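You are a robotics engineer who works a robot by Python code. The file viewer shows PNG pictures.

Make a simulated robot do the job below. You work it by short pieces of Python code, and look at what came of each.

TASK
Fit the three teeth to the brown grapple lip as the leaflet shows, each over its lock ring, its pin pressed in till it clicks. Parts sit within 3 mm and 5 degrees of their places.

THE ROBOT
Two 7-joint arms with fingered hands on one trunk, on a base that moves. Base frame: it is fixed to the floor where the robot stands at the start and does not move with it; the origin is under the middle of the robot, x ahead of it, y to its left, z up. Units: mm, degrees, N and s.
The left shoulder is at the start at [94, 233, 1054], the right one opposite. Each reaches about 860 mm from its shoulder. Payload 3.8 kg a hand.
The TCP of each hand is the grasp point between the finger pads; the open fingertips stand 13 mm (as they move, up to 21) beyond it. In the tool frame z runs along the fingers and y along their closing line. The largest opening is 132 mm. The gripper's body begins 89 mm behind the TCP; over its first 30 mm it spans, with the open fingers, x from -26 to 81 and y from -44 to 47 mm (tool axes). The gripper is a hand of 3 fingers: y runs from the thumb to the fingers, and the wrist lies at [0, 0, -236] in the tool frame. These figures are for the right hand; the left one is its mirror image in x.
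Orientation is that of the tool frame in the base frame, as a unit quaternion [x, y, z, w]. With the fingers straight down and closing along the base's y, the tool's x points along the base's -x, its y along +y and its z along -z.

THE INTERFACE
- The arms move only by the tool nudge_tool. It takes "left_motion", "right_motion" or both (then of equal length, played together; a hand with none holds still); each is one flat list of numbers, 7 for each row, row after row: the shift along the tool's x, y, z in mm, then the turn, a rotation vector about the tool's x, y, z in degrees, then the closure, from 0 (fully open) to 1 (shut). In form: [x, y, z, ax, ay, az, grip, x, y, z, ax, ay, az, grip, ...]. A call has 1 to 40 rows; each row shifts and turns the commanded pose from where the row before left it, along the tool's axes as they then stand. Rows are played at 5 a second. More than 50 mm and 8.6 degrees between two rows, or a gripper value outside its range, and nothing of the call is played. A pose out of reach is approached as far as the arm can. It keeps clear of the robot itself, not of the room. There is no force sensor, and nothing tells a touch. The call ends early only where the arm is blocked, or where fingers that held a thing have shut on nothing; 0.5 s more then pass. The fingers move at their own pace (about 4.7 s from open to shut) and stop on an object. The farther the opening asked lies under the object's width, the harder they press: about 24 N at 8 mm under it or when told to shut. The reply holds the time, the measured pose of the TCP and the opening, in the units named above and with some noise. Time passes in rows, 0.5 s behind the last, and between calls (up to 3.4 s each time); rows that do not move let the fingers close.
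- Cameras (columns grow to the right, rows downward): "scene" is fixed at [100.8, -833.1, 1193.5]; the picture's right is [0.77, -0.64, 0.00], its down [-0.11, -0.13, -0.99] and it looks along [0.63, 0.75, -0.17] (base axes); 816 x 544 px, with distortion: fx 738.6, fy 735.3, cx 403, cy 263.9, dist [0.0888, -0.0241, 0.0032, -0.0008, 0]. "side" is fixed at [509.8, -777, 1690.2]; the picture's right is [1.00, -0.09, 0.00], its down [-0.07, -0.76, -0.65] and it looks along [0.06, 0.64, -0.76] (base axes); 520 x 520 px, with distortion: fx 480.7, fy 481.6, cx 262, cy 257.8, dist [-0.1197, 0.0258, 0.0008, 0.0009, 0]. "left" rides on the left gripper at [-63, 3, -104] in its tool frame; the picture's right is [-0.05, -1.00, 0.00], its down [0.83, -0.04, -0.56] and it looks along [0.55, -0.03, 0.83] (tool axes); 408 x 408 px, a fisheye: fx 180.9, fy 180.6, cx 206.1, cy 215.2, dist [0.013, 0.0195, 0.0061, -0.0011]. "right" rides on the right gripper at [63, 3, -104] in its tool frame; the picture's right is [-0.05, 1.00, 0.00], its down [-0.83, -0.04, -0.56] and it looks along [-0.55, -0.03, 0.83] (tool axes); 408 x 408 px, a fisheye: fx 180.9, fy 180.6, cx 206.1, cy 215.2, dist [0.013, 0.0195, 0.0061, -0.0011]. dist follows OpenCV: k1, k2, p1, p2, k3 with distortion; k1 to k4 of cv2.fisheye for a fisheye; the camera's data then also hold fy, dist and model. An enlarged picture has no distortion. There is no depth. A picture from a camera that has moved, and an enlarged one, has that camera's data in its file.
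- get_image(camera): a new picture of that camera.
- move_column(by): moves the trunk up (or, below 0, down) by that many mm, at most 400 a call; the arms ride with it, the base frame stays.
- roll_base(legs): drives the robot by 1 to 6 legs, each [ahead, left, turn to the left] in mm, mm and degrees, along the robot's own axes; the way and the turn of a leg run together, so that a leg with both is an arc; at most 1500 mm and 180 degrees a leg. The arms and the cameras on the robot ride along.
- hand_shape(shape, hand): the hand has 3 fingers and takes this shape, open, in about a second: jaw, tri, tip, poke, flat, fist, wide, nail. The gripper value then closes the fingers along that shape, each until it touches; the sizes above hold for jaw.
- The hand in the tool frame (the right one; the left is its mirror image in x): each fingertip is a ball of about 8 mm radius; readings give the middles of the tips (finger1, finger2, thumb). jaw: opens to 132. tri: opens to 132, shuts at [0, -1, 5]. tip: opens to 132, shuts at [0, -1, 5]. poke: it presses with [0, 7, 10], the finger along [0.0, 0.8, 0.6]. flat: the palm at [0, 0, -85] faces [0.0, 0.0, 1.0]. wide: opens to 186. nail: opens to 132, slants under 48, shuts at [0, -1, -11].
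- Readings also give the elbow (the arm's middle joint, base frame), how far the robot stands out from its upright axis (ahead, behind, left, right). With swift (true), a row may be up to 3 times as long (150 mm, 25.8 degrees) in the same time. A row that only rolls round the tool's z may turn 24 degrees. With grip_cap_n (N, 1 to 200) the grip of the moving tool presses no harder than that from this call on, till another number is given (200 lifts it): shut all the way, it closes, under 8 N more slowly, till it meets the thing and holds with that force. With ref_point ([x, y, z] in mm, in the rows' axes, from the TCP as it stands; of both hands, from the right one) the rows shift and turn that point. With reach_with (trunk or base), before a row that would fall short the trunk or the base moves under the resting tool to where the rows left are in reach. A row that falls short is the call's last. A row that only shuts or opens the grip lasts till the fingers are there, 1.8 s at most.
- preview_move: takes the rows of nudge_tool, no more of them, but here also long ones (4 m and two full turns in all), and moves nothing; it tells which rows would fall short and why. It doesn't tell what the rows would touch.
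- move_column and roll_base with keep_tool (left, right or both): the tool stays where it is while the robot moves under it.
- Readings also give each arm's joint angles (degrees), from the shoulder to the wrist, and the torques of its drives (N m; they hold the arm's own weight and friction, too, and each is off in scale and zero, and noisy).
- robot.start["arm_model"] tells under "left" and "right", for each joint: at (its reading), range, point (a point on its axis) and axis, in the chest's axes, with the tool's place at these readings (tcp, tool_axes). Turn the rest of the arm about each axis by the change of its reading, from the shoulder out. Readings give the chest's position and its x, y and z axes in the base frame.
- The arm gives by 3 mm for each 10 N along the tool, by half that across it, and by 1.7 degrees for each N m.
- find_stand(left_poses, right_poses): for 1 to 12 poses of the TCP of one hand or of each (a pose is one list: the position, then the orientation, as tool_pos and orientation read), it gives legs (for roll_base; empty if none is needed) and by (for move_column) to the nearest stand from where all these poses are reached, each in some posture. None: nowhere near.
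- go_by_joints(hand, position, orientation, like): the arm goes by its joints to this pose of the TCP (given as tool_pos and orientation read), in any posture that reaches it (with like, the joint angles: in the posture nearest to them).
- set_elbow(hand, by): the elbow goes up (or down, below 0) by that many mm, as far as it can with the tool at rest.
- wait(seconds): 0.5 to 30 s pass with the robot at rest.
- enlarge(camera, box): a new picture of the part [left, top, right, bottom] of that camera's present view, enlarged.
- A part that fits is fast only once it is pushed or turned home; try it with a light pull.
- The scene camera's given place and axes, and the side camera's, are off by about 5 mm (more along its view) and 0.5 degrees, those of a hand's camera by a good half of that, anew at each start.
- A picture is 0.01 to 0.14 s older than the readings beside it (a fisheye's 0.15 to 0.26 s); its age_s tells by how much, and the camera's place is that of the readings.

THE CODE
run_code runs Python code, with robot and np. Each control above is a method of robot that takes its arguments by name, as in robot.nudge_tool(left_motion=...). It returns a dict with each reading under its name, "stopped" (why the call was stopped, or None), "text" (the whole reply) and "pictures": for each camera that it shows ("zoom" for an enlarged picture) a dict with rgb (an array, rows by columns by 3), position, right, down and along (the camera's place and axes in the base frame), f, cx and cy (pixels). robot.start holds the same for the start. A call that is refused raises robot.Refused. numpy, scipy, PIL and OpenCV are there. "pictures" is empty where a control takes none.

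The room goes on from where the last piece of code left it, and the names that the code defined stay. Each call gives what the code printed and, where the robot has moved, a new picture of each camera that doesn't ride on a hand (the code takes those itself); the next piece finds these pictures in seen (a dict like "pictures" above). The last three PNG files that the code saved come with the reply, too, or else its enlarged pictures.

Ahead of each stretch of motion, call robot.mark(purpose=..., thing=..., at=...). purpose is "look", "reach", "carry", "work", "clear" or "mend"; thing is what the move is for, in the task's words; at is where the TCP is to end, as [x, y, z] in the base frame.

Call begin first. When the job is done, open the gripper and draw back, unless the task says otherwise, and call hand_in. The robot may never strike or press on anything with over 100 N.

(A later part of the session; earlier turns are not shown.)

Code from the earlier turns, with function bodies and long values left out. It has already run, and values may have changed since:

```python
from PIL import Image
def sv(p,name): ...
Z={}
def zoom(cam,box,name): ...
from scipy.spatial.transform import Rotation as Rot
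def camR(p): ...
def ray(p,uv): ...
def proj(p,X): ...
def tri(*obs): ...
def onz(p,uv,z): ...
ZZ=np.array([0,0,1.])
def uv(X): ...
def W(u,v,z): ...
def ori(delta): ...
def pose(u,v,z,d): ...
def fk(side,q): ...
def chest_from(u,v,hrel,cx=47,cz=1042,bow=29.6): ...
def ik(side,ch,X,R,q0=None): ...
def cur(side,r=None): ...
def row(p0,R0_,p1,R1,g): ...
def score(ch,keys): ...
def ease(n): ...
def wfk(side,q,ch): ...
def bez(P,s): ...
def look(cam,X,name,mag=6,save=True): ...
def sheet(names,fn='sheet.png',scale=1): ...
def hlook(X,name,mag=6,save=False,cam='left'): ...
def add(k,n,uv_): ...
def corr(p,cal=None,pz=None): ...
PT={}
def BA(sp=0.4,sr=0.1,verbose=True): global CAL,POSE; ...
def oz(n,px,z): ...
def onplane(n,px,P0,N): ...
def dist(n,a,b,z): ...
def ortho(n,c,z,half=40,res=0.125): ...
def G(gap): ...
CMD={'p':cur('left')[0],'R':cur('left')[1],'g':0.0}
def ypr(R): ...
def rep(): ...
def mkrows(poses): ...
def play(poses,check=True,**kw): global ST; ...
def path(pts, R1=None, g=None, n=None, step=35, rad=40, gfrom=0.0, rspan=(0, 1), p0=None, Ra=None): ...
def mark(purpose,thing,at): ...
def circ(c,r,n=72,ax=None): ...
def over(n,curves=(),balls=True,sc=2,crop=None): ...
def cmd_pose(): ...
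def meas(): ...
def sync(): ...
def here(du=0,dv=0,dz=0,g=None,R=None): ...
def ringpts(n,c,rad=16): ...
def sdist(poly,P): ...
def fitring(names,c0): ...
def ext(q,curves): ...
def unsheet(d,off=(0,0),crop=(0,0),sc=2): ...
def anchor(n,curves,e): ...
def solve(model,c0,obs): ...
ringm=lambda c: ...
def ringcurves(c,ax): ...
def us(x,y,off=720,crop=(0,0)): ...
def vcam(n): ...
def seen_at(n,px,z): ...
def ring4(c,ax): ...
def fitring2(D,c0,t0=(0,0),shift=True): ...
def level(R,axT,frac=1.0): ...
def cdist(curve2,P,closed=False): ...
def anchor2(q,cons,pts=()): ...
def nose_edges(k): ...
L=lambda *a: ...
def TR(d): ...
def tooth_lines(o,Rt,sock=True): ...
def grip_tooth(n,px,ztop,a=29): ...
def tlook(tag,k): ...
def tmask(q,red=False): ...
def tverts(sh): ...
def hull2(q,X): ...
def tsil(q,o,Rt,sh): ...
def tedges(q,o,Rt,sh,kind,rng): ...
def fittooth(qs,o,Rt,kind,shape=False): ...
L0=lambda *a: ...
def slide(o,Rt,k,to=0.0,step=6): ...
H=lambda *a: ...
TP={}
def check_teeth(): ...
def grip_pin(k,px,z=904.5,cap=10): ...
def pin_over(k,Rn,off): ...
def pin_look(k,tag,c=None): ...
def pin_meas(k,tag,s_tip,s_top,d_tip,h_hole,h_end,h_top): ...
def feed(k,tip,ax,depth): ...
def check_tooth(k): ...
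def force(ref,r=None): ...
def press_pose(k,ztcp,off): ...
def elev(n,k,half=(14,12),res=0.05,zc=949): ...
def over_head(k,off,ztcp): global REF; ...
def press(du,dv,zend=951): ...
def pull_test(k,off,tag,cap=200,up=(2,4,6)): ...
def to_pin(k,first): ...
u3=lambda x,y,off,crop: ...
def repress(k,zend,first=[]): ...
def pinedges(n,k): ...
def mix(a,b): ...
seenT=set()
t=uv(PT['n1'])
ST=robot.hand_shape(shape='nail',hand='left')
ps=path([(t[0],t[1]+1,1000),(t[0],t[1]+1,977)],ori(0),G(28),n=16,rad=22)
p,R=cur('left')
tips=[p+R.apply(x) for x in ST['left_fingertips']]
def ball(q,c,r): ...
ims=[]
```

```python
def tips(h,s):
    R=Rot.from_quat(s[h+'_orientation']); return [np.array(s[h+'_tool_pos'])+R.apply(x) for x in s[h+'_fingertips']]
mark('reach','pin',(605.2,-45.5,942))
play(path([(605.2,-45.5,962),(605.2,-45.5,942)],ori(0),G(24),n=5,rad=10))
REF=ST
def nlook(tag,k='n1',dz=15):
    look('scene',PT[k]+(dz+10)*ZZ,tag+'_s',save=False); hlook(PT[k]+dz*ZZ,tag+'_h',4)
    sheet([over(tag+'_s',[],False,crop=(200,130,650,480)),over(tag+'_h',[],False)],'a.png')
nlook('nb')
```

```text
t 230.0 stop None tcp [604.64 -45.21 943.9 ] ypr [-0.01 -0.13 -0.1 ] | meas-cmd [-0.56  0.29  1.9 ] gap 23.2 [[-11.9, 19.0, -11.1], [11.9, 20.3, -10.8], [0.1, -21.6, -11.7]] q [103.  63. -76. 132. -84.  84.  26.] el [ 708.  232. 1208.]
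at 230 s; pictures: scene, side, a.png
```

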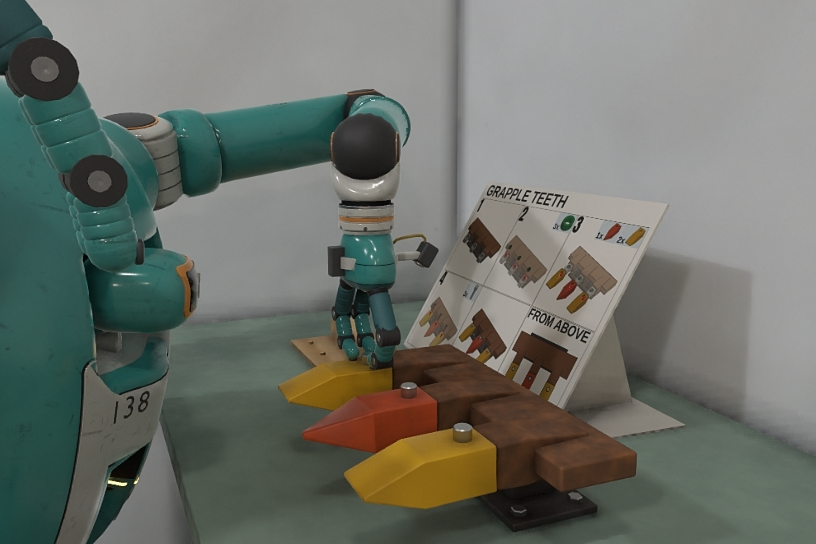

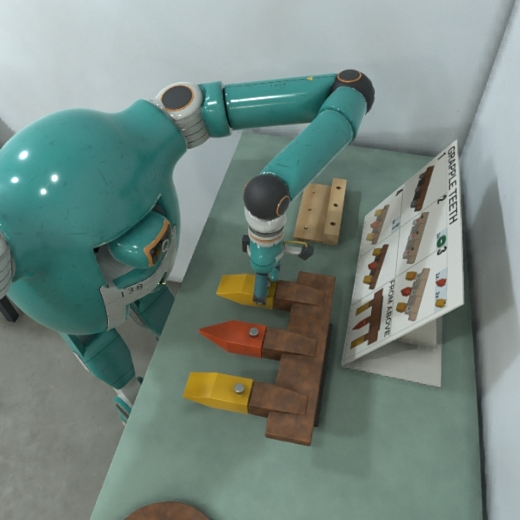

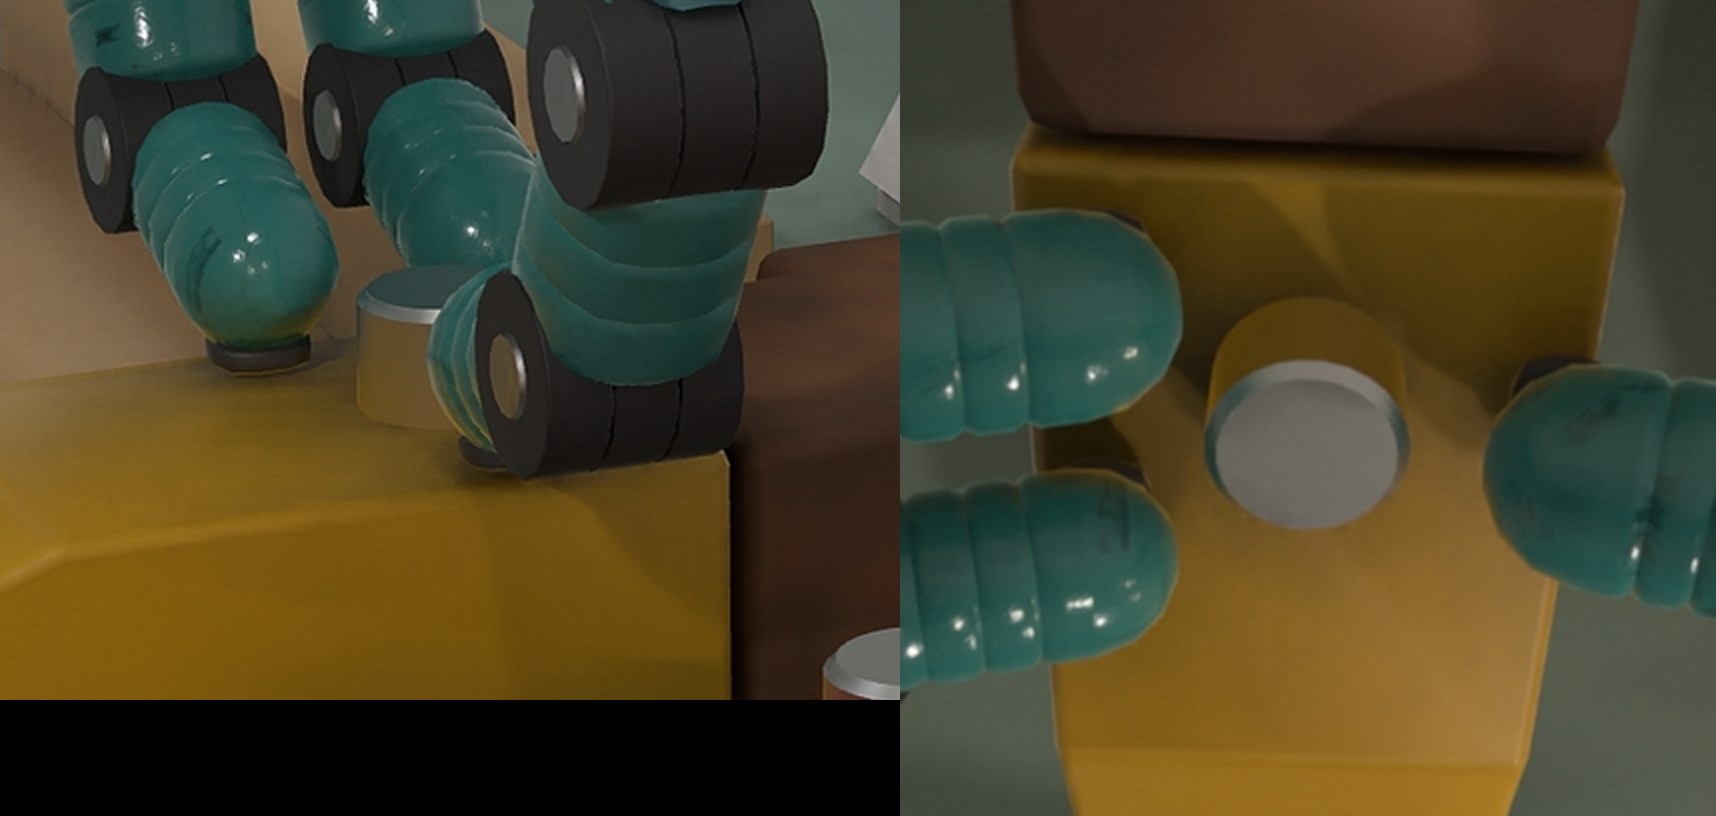

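```python
mark('work','pin',(605.2,-45.8,946))
play([here(0,-0.3,-1.7),here(0,-0.3,-1.7,1.0)],check=False,grip_cap_n=200); print(force(REF))
look('scene',PT['n1']+25*ZZ,'nc0_s',save=False); hlook(PT['n1']+15*ZZ,'nc0_h',4)
play([here(0,0,2),here(0,0,4)],check=False); print(force(REF))
look('scene',PT['n1']+25*ZZ,'nc1_s',save=False); hlook(PT['n1']+15*ZZ,'nc1_h',4)
def two(t): return np.vstack([over(t+'_s',[],False,crop=(200,180,608,430)),over(t+'_h',[],False,crop=(0,60,408,360))])
sheet([two('nc0'),two('nc1')],'a.png')
```

```text
t 231.7 stop None tcp [604.16 -45.36 940.6 ] ypr [ 0.11 -0.1   0.13] | meas-cmd [-1.04  0.44  0.3 ] gap 7.4 [[-12.1, 11.1, -11.7], [12.0, 11.2, -11.6], [0.1, -11.6, -12.5]] q [103.  63. -76. 132. -84.  84.  26.] el [ 707.  231. 1209.]
[-0.13 -2.02 -0.17]
t 232.3 stop None tcp [604.67 -45.31 941.6 ] ypr [-0.01  0.03  0.23] | meas-cmd [-0.53  0.49 -2.7 ] gap 5.6 [[-12.2, 10.8, -10.2], [12.5, 10.0, -10.3], [-0.2, -12.6, -12.2]] q [103.  63. -76. 132. -84.  84.  26.] el [ 707.  235. 1209.]
[-0.6  -0.29  8.9 ]
at 232 s; pictures: scene, side, a.png
```

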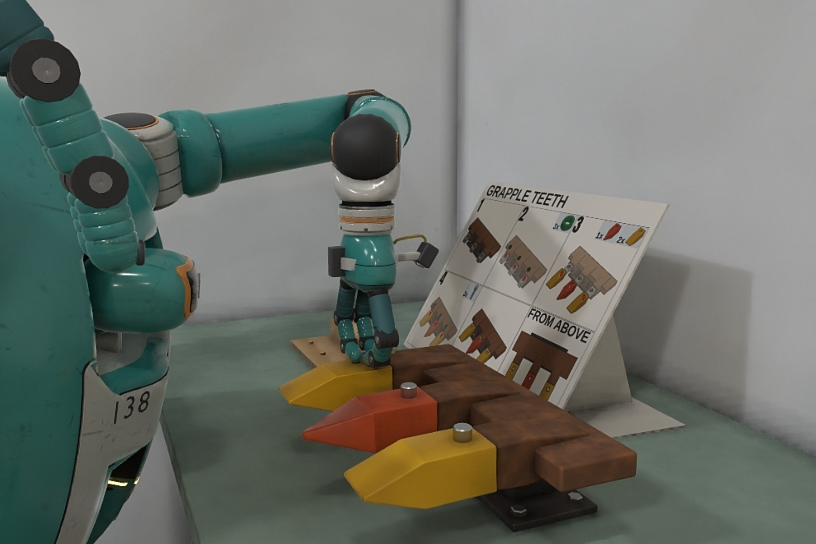

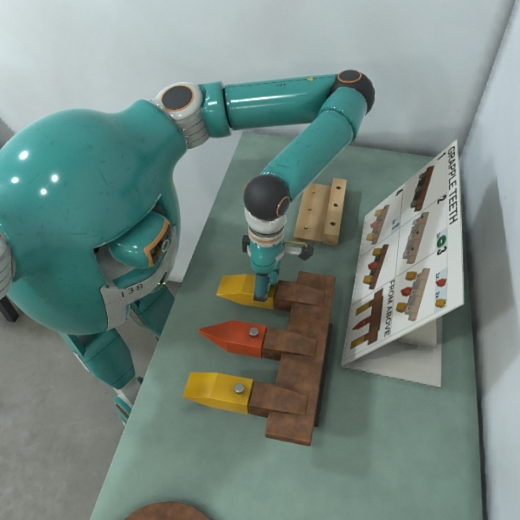

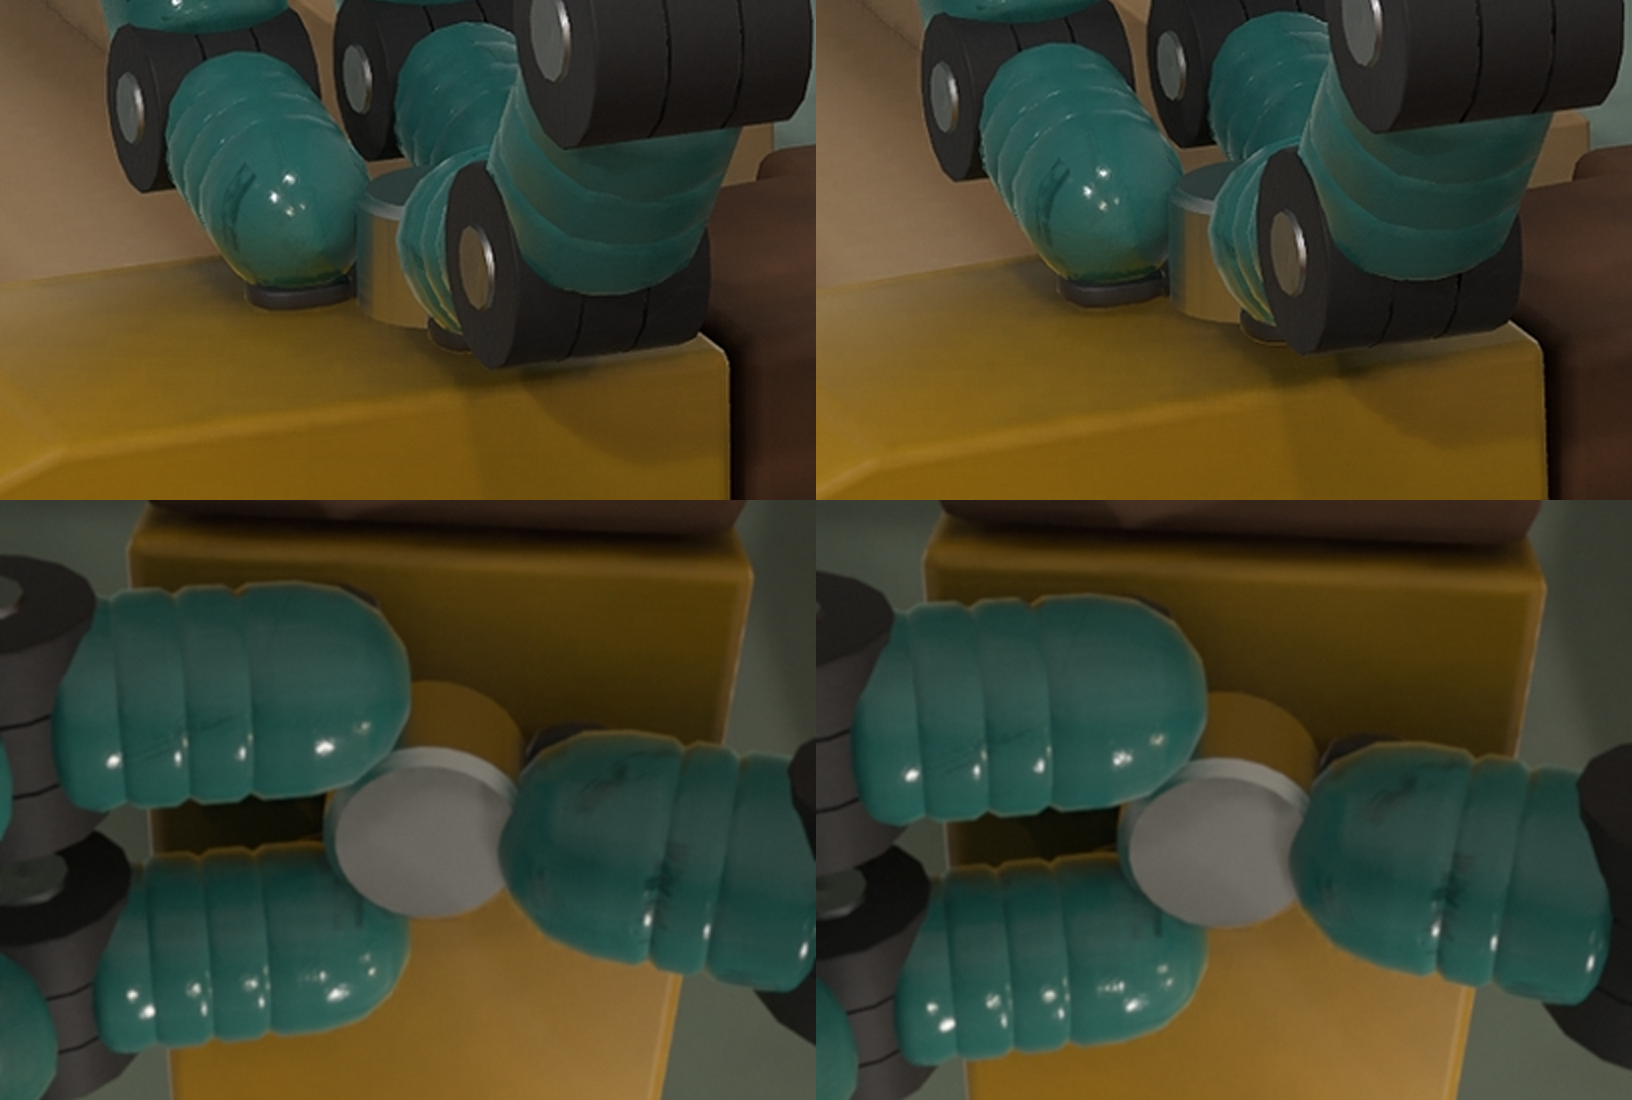

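```python
play([here(0,0,2),here(0,0,4)],check=False); print(force(REF))
look('scene',PT['n1']+25*ZZ,'nc2_s',save=False); hlook(PT['n1']+15*ZZ,'nc2_h',4)
sheet([two('nc1'),two('nc2')],'a.png')
```

```text
t 233.1 stop None tcp [605.   -44.69 944.1 ] ypr [-0.01 -0.11  0.02] | meas-cmd [-0.2   1.11 -4.2 ] gap 2.8 [[-11.4, 10.5, -8.7], [12.5, 10.0, -10.3], [-0.2, -12.6, -12.2]] q [103.  63. -76. 132. -83.  84.  26.] el [ 706.  236. 1209.]
[-1.28 -0.05 14.1 ]
at 233 s; pictures: scene, side, a.png
```

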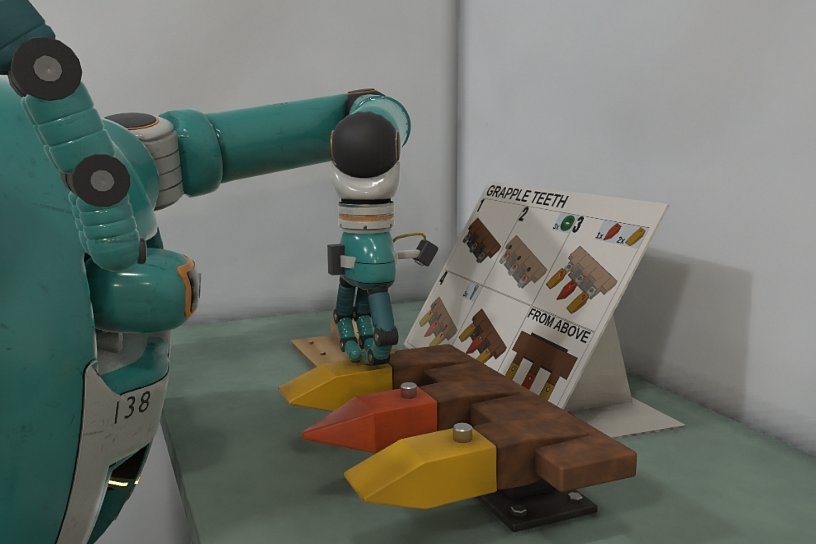

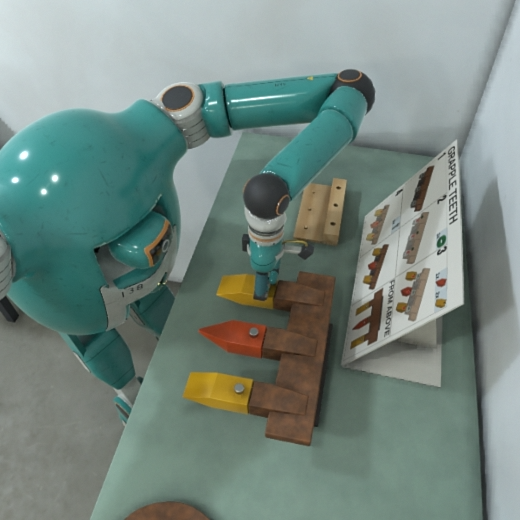

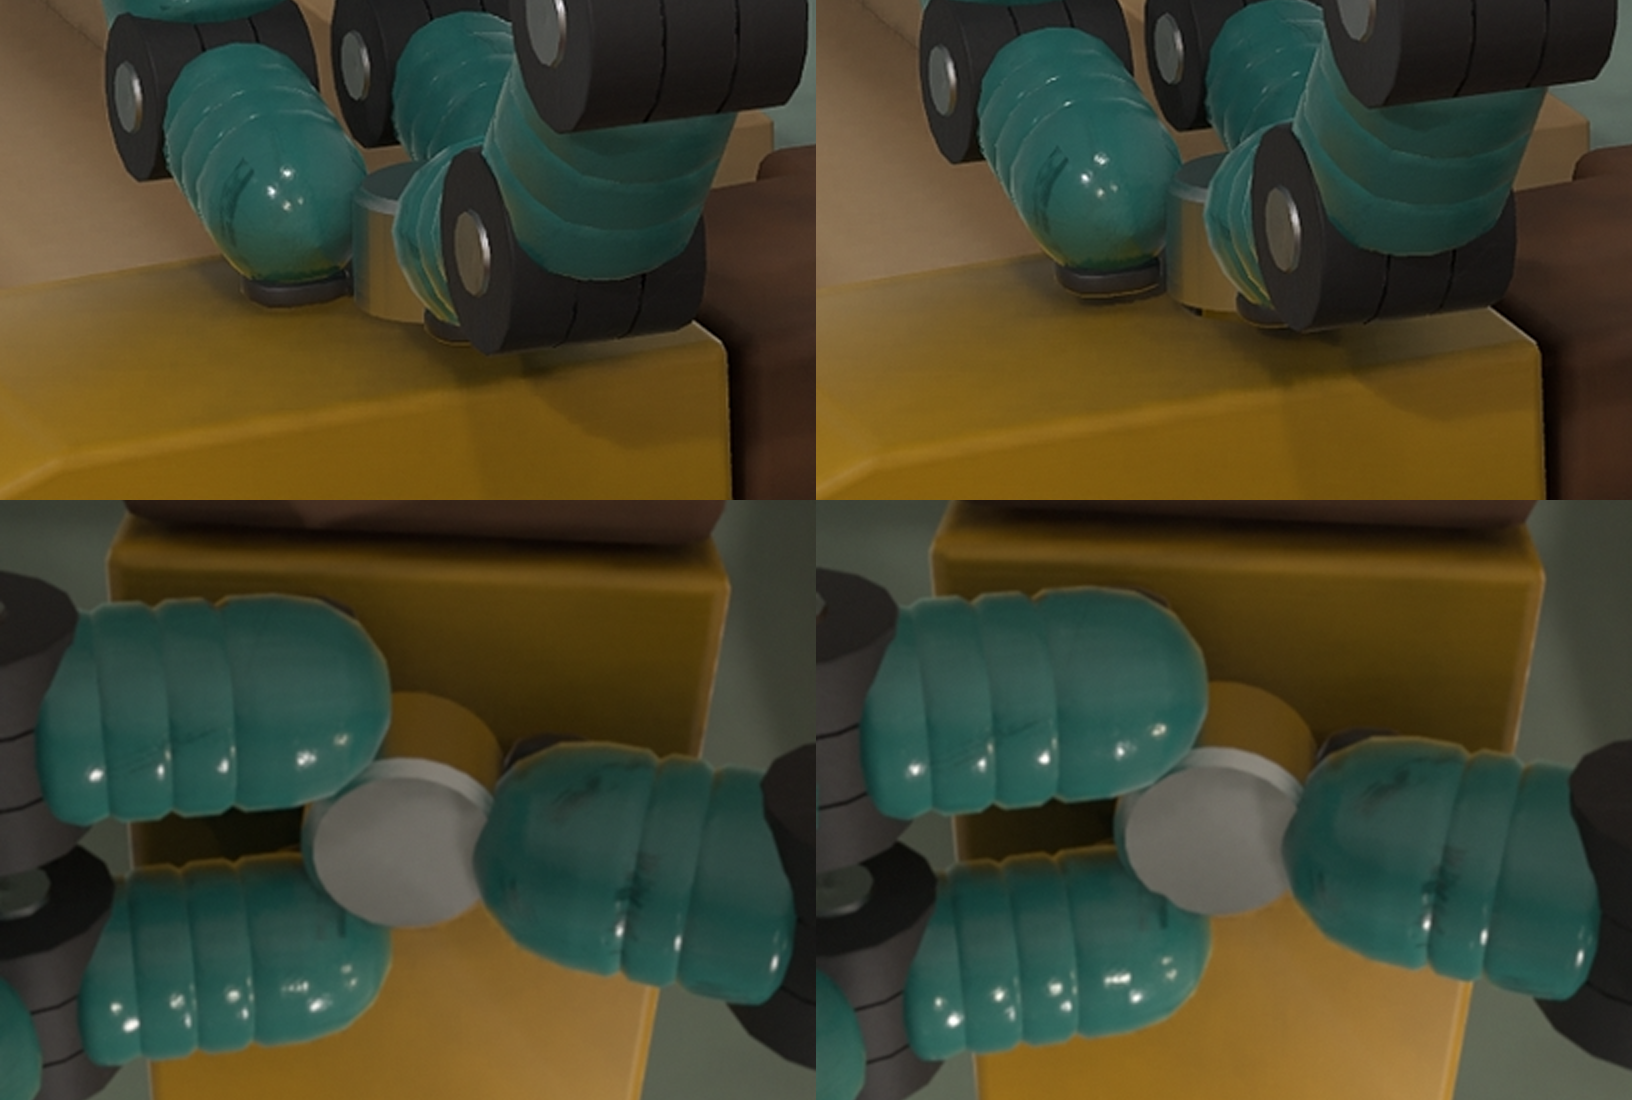

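```python
play([here(0,0,1.5),here(0,0,3)],check=False); print(force(REF))
look('scene',PT['n1']+25*ZZ,'nc3_s',save=False); hlook(PT['n1']+15*ZZ,'nc3_h',4)
sheet([two('nc2'),two('nc3')],'a.png')
```

```text
t 233.8 stop None tcp [604.63 -45.53 948.3 ] ypr [ 0.11 -0.1   0.13] | meas-cmd [-0.57  0.27 -3.  ] gap 2.7 [[-11.4, 10.5, -8.7], [11.3, 10.4, -7.9], [-0.2, -12.6, -12.2]] q [104.  63. -75. 132. -83.  84.  26.] el [ 711.  236. 1210.]
[-0.31 -2.09 15.38]
at 234 s; pictures: scene, side, a.png
```

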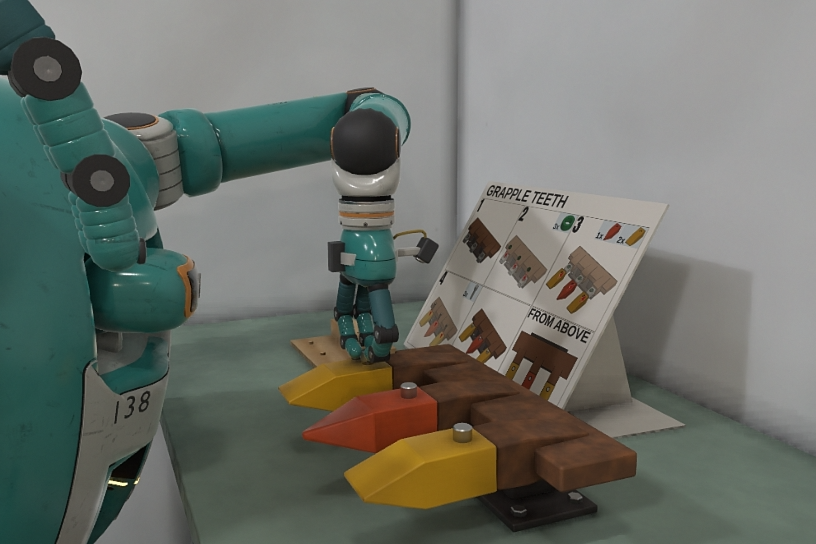

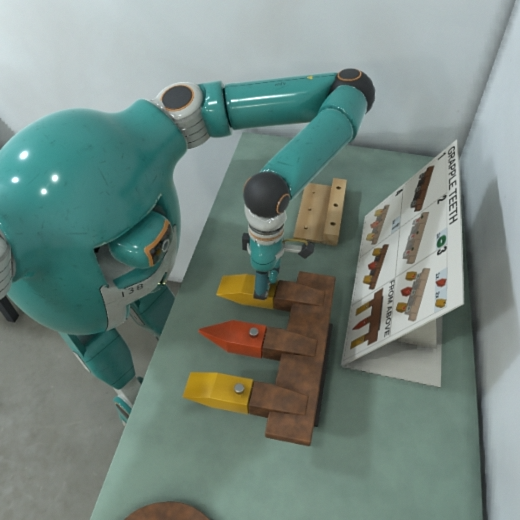

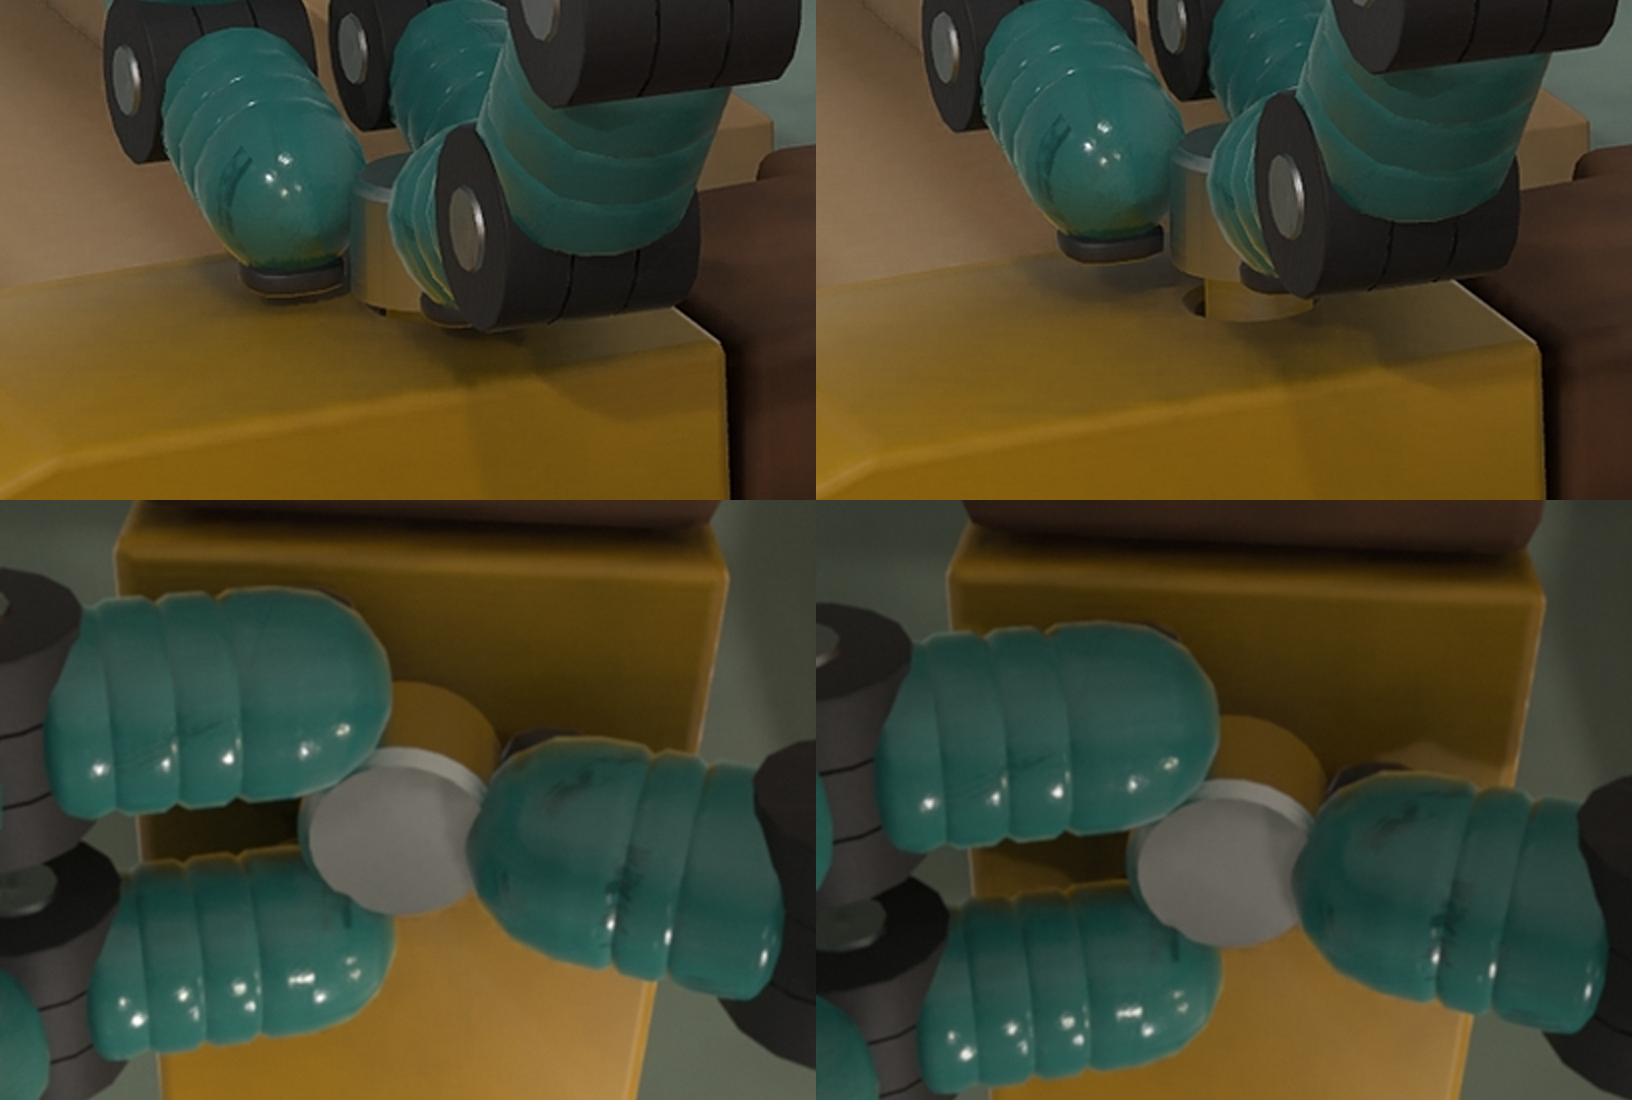

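```python
c=uv(CMD['p']); mark('mend','pin',(c[0],c[1],c[2]+27))
play([here(0,0,27*s) for s in ease(7)],check=False); print(force(REF))
look('scene',PT['n1']+35*ZZ,'nd_s',save=False); look('side',PT['n1']+25*ZZ,'nd_d',save=False); hlook(PT['n1']+30*ZZ,'nd_h',4)
sheet([over('nd_s',[],False,crop=(280,50,600,480)),over('nd_d',[],False,crop=(170,110,350,420)),over('nd_h',[],False,crop=(40,0,370,408))],'a.png')
```

```text
t 235.5 stop None tcp [603.33 -47.08 982.5 ] ypr [-0.12 -0.15 -0.21] | meas-cmd [-1.87 -1.28  4.2 ] gap 2.7 [[-11.4, 10.5, -8.7], [11.1, 9.9, -9.5], [-0.3, -12.0, -10.9]] q [107.  64. -72. 131. -77.  87.  25.] el [ 704.  233. 1228.]
[0.3  0.03 0.89]
at 236 s; pictures: scene, side, a.png
```

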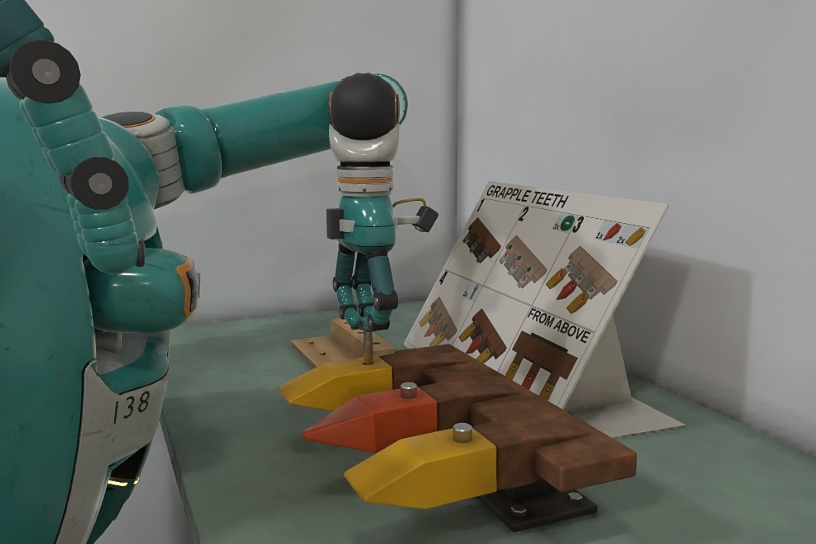

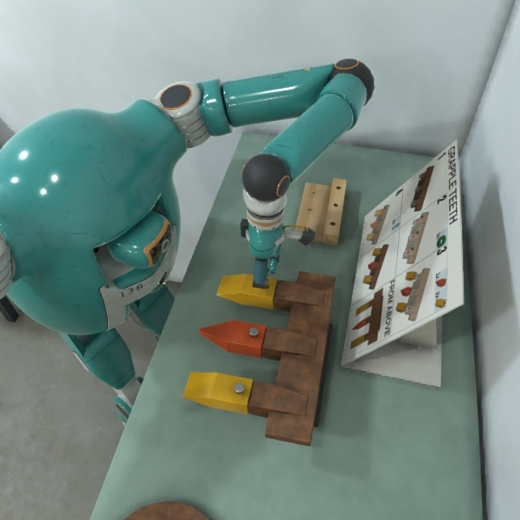

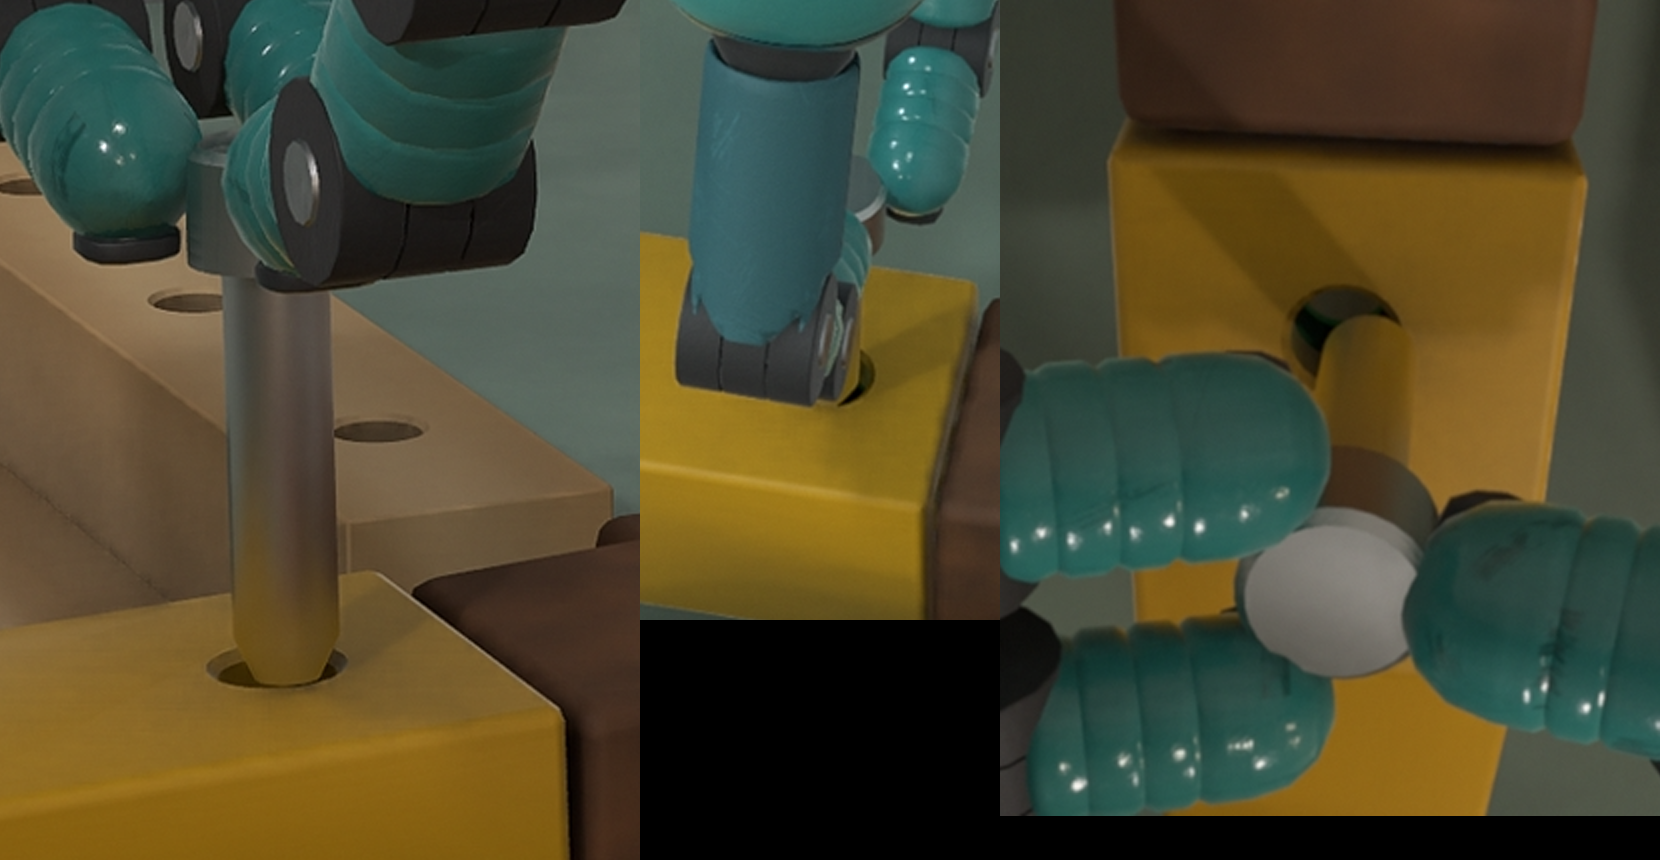

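```python
print(uv(TP['n1'][0]))
tip,ax=pin_meas('n1','nd',(287,677),(272,139),None,(1344-120,338),(1367-120,355),(1333-120,596))
print(uv(tip),uv(tip+50.2*ax),uv(CMD['p']))
for i in range(3):
    r=robot.get_image(camera='left'); print({k:r[k] for k in r if k in('t','left_tool_pos')}, uv(np.array(r['pictures']['left']['position'])))
print(uv(cmd_pose()[0]))
```

```text
[603.61 -42.83 943.98]
cam shift [-1.3   0.35  0.58] res [-0.04  0.13]
tip-hole [ 0.65 -2.73  0.44] lean [0.54 3.45] res [-0.32 -0.27 -0.09  0.31  0.24 -0.85  0.01 -0.18]
[604.25 -45.56 944.43] [604.72 -42.54 994.53] [605.2 -45.8 978.3]
{} [ 668.06  -42.52 1087.5 ]
{} [ 668.06  -42.52 1087.5 ]
{} [ 668.06  -42.52 1087.5 ]
[603.78 -45.04 979.5 ]
at 236 s; pictures: scene, side
```

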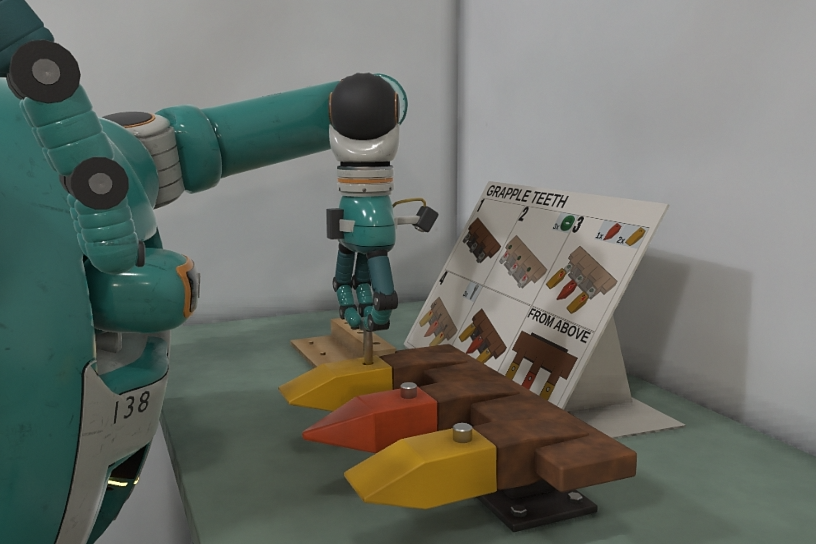

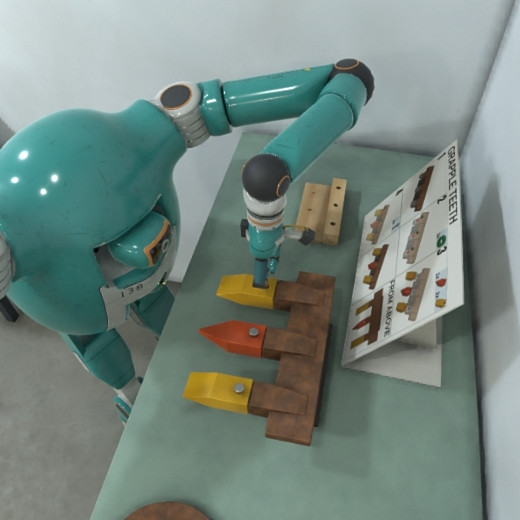

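```python
o=W(604.8,-42.45,944.4); w=np.cross(ax,ZZ); Ra=CMD['R']; p0=CMD['p'].copy(); pm=cur('left')[0]
e=(o+Rot.from_rotvec(w).apply(pm-tip))-pm; e[2]=0; print(uv(e),np.degrees(uv(w)))
ps=[]
for f,z in [(0.5,-0.3),(1,-1.5),(1,-5),(1,-10),(1,-15),(1,-20),(1,-24)]:
    ps.append((p0+e*f+z*ZZ,Rot.from_rotvec(w*f)*Ra,1.0))
c=uv(ps[-1][0]); mark('mend','pin',(c[0],c[1],941))
play(ps,check=False); print(force(REF))
look('scene',PT['n1']+25*ZZ,'ne_s',save=False); hlook(PT['n1']+20*ZZ,'ne_h',4)
sheet([over('ne_s',[],False,crop=(230,50,630,430)),over('ne_h',[],False,crop=(20,0,390,408))],'a.png')
```

```text
[0.19 0.82 0.  ] [ 3.45 -0.54  0.  ]
t 237.2 stop None tcp [603.95 -46.37 959.6 ] ypr [-0.04 -0.52  3.44] | meas-cmd [-1.44 -1.39  5.3 ] gap 4.5 [[-12.8, 11.7, -10.7], [11.1, 9.9, -9.5], [0.3, -11.8, -12.3]] q [106.  61. -75. 130. -80.  88.  26.] el [ 709.  222. 1217.]
[ 0.03 -0.73 -8.41]
at 237 s; pictures: scene, side, a.png
```

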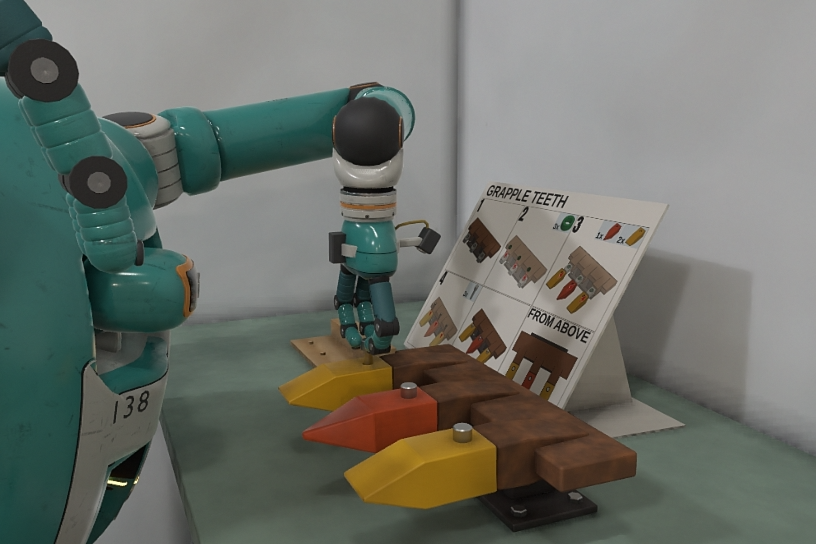

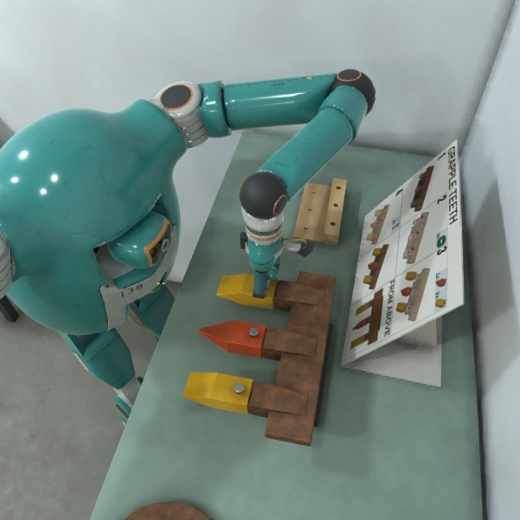

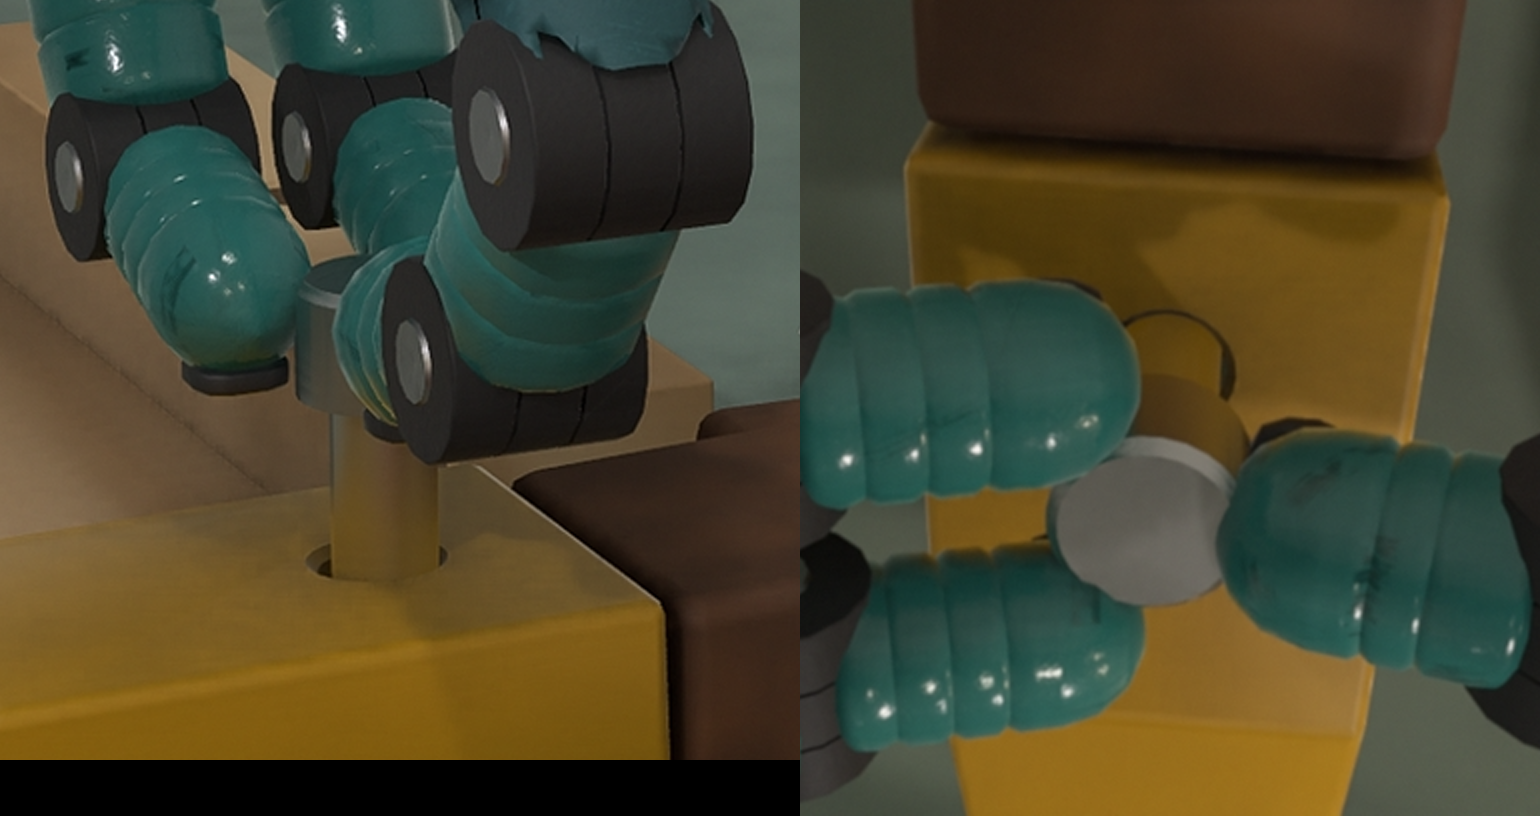

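```python
play([here(0.4*min(1,2*s),0,-29*s) for s in ease(8)],check=False); print(force(REF))
look('scene',PT['n1']+25*ZZ,'nf_s',save=False); hlook(PT['n1']+15*ZZ,'nf_h',4)
sheet([two('nc0'),two('nf')],'a.png')
Image.fromarray(np.hstack([elev(n,'n1',(13,11),0.06) for n in ['z2s','nb_s','nc0_s','nf_s']])).save('b.png')
```

```text
t 239.0 stop None tcp [604.42 -45.18 940.2 ] ypr [-0.05 -0.92  3.15] | meas-cmd [-1.37 -0.2  14.9 ] gap 8.0 [[-11.9, 12.4, -12.0], [12.1, 10.1, -11.8], [0.4, -12.3, -13.6]] q [104.  60. -77. 130. -84.  86.  27.] el [ 712.  220. 1209.]
[  0.63  -5.33 -34.26]
at 239 s; pictures: scene, side, a.png, b.png
```

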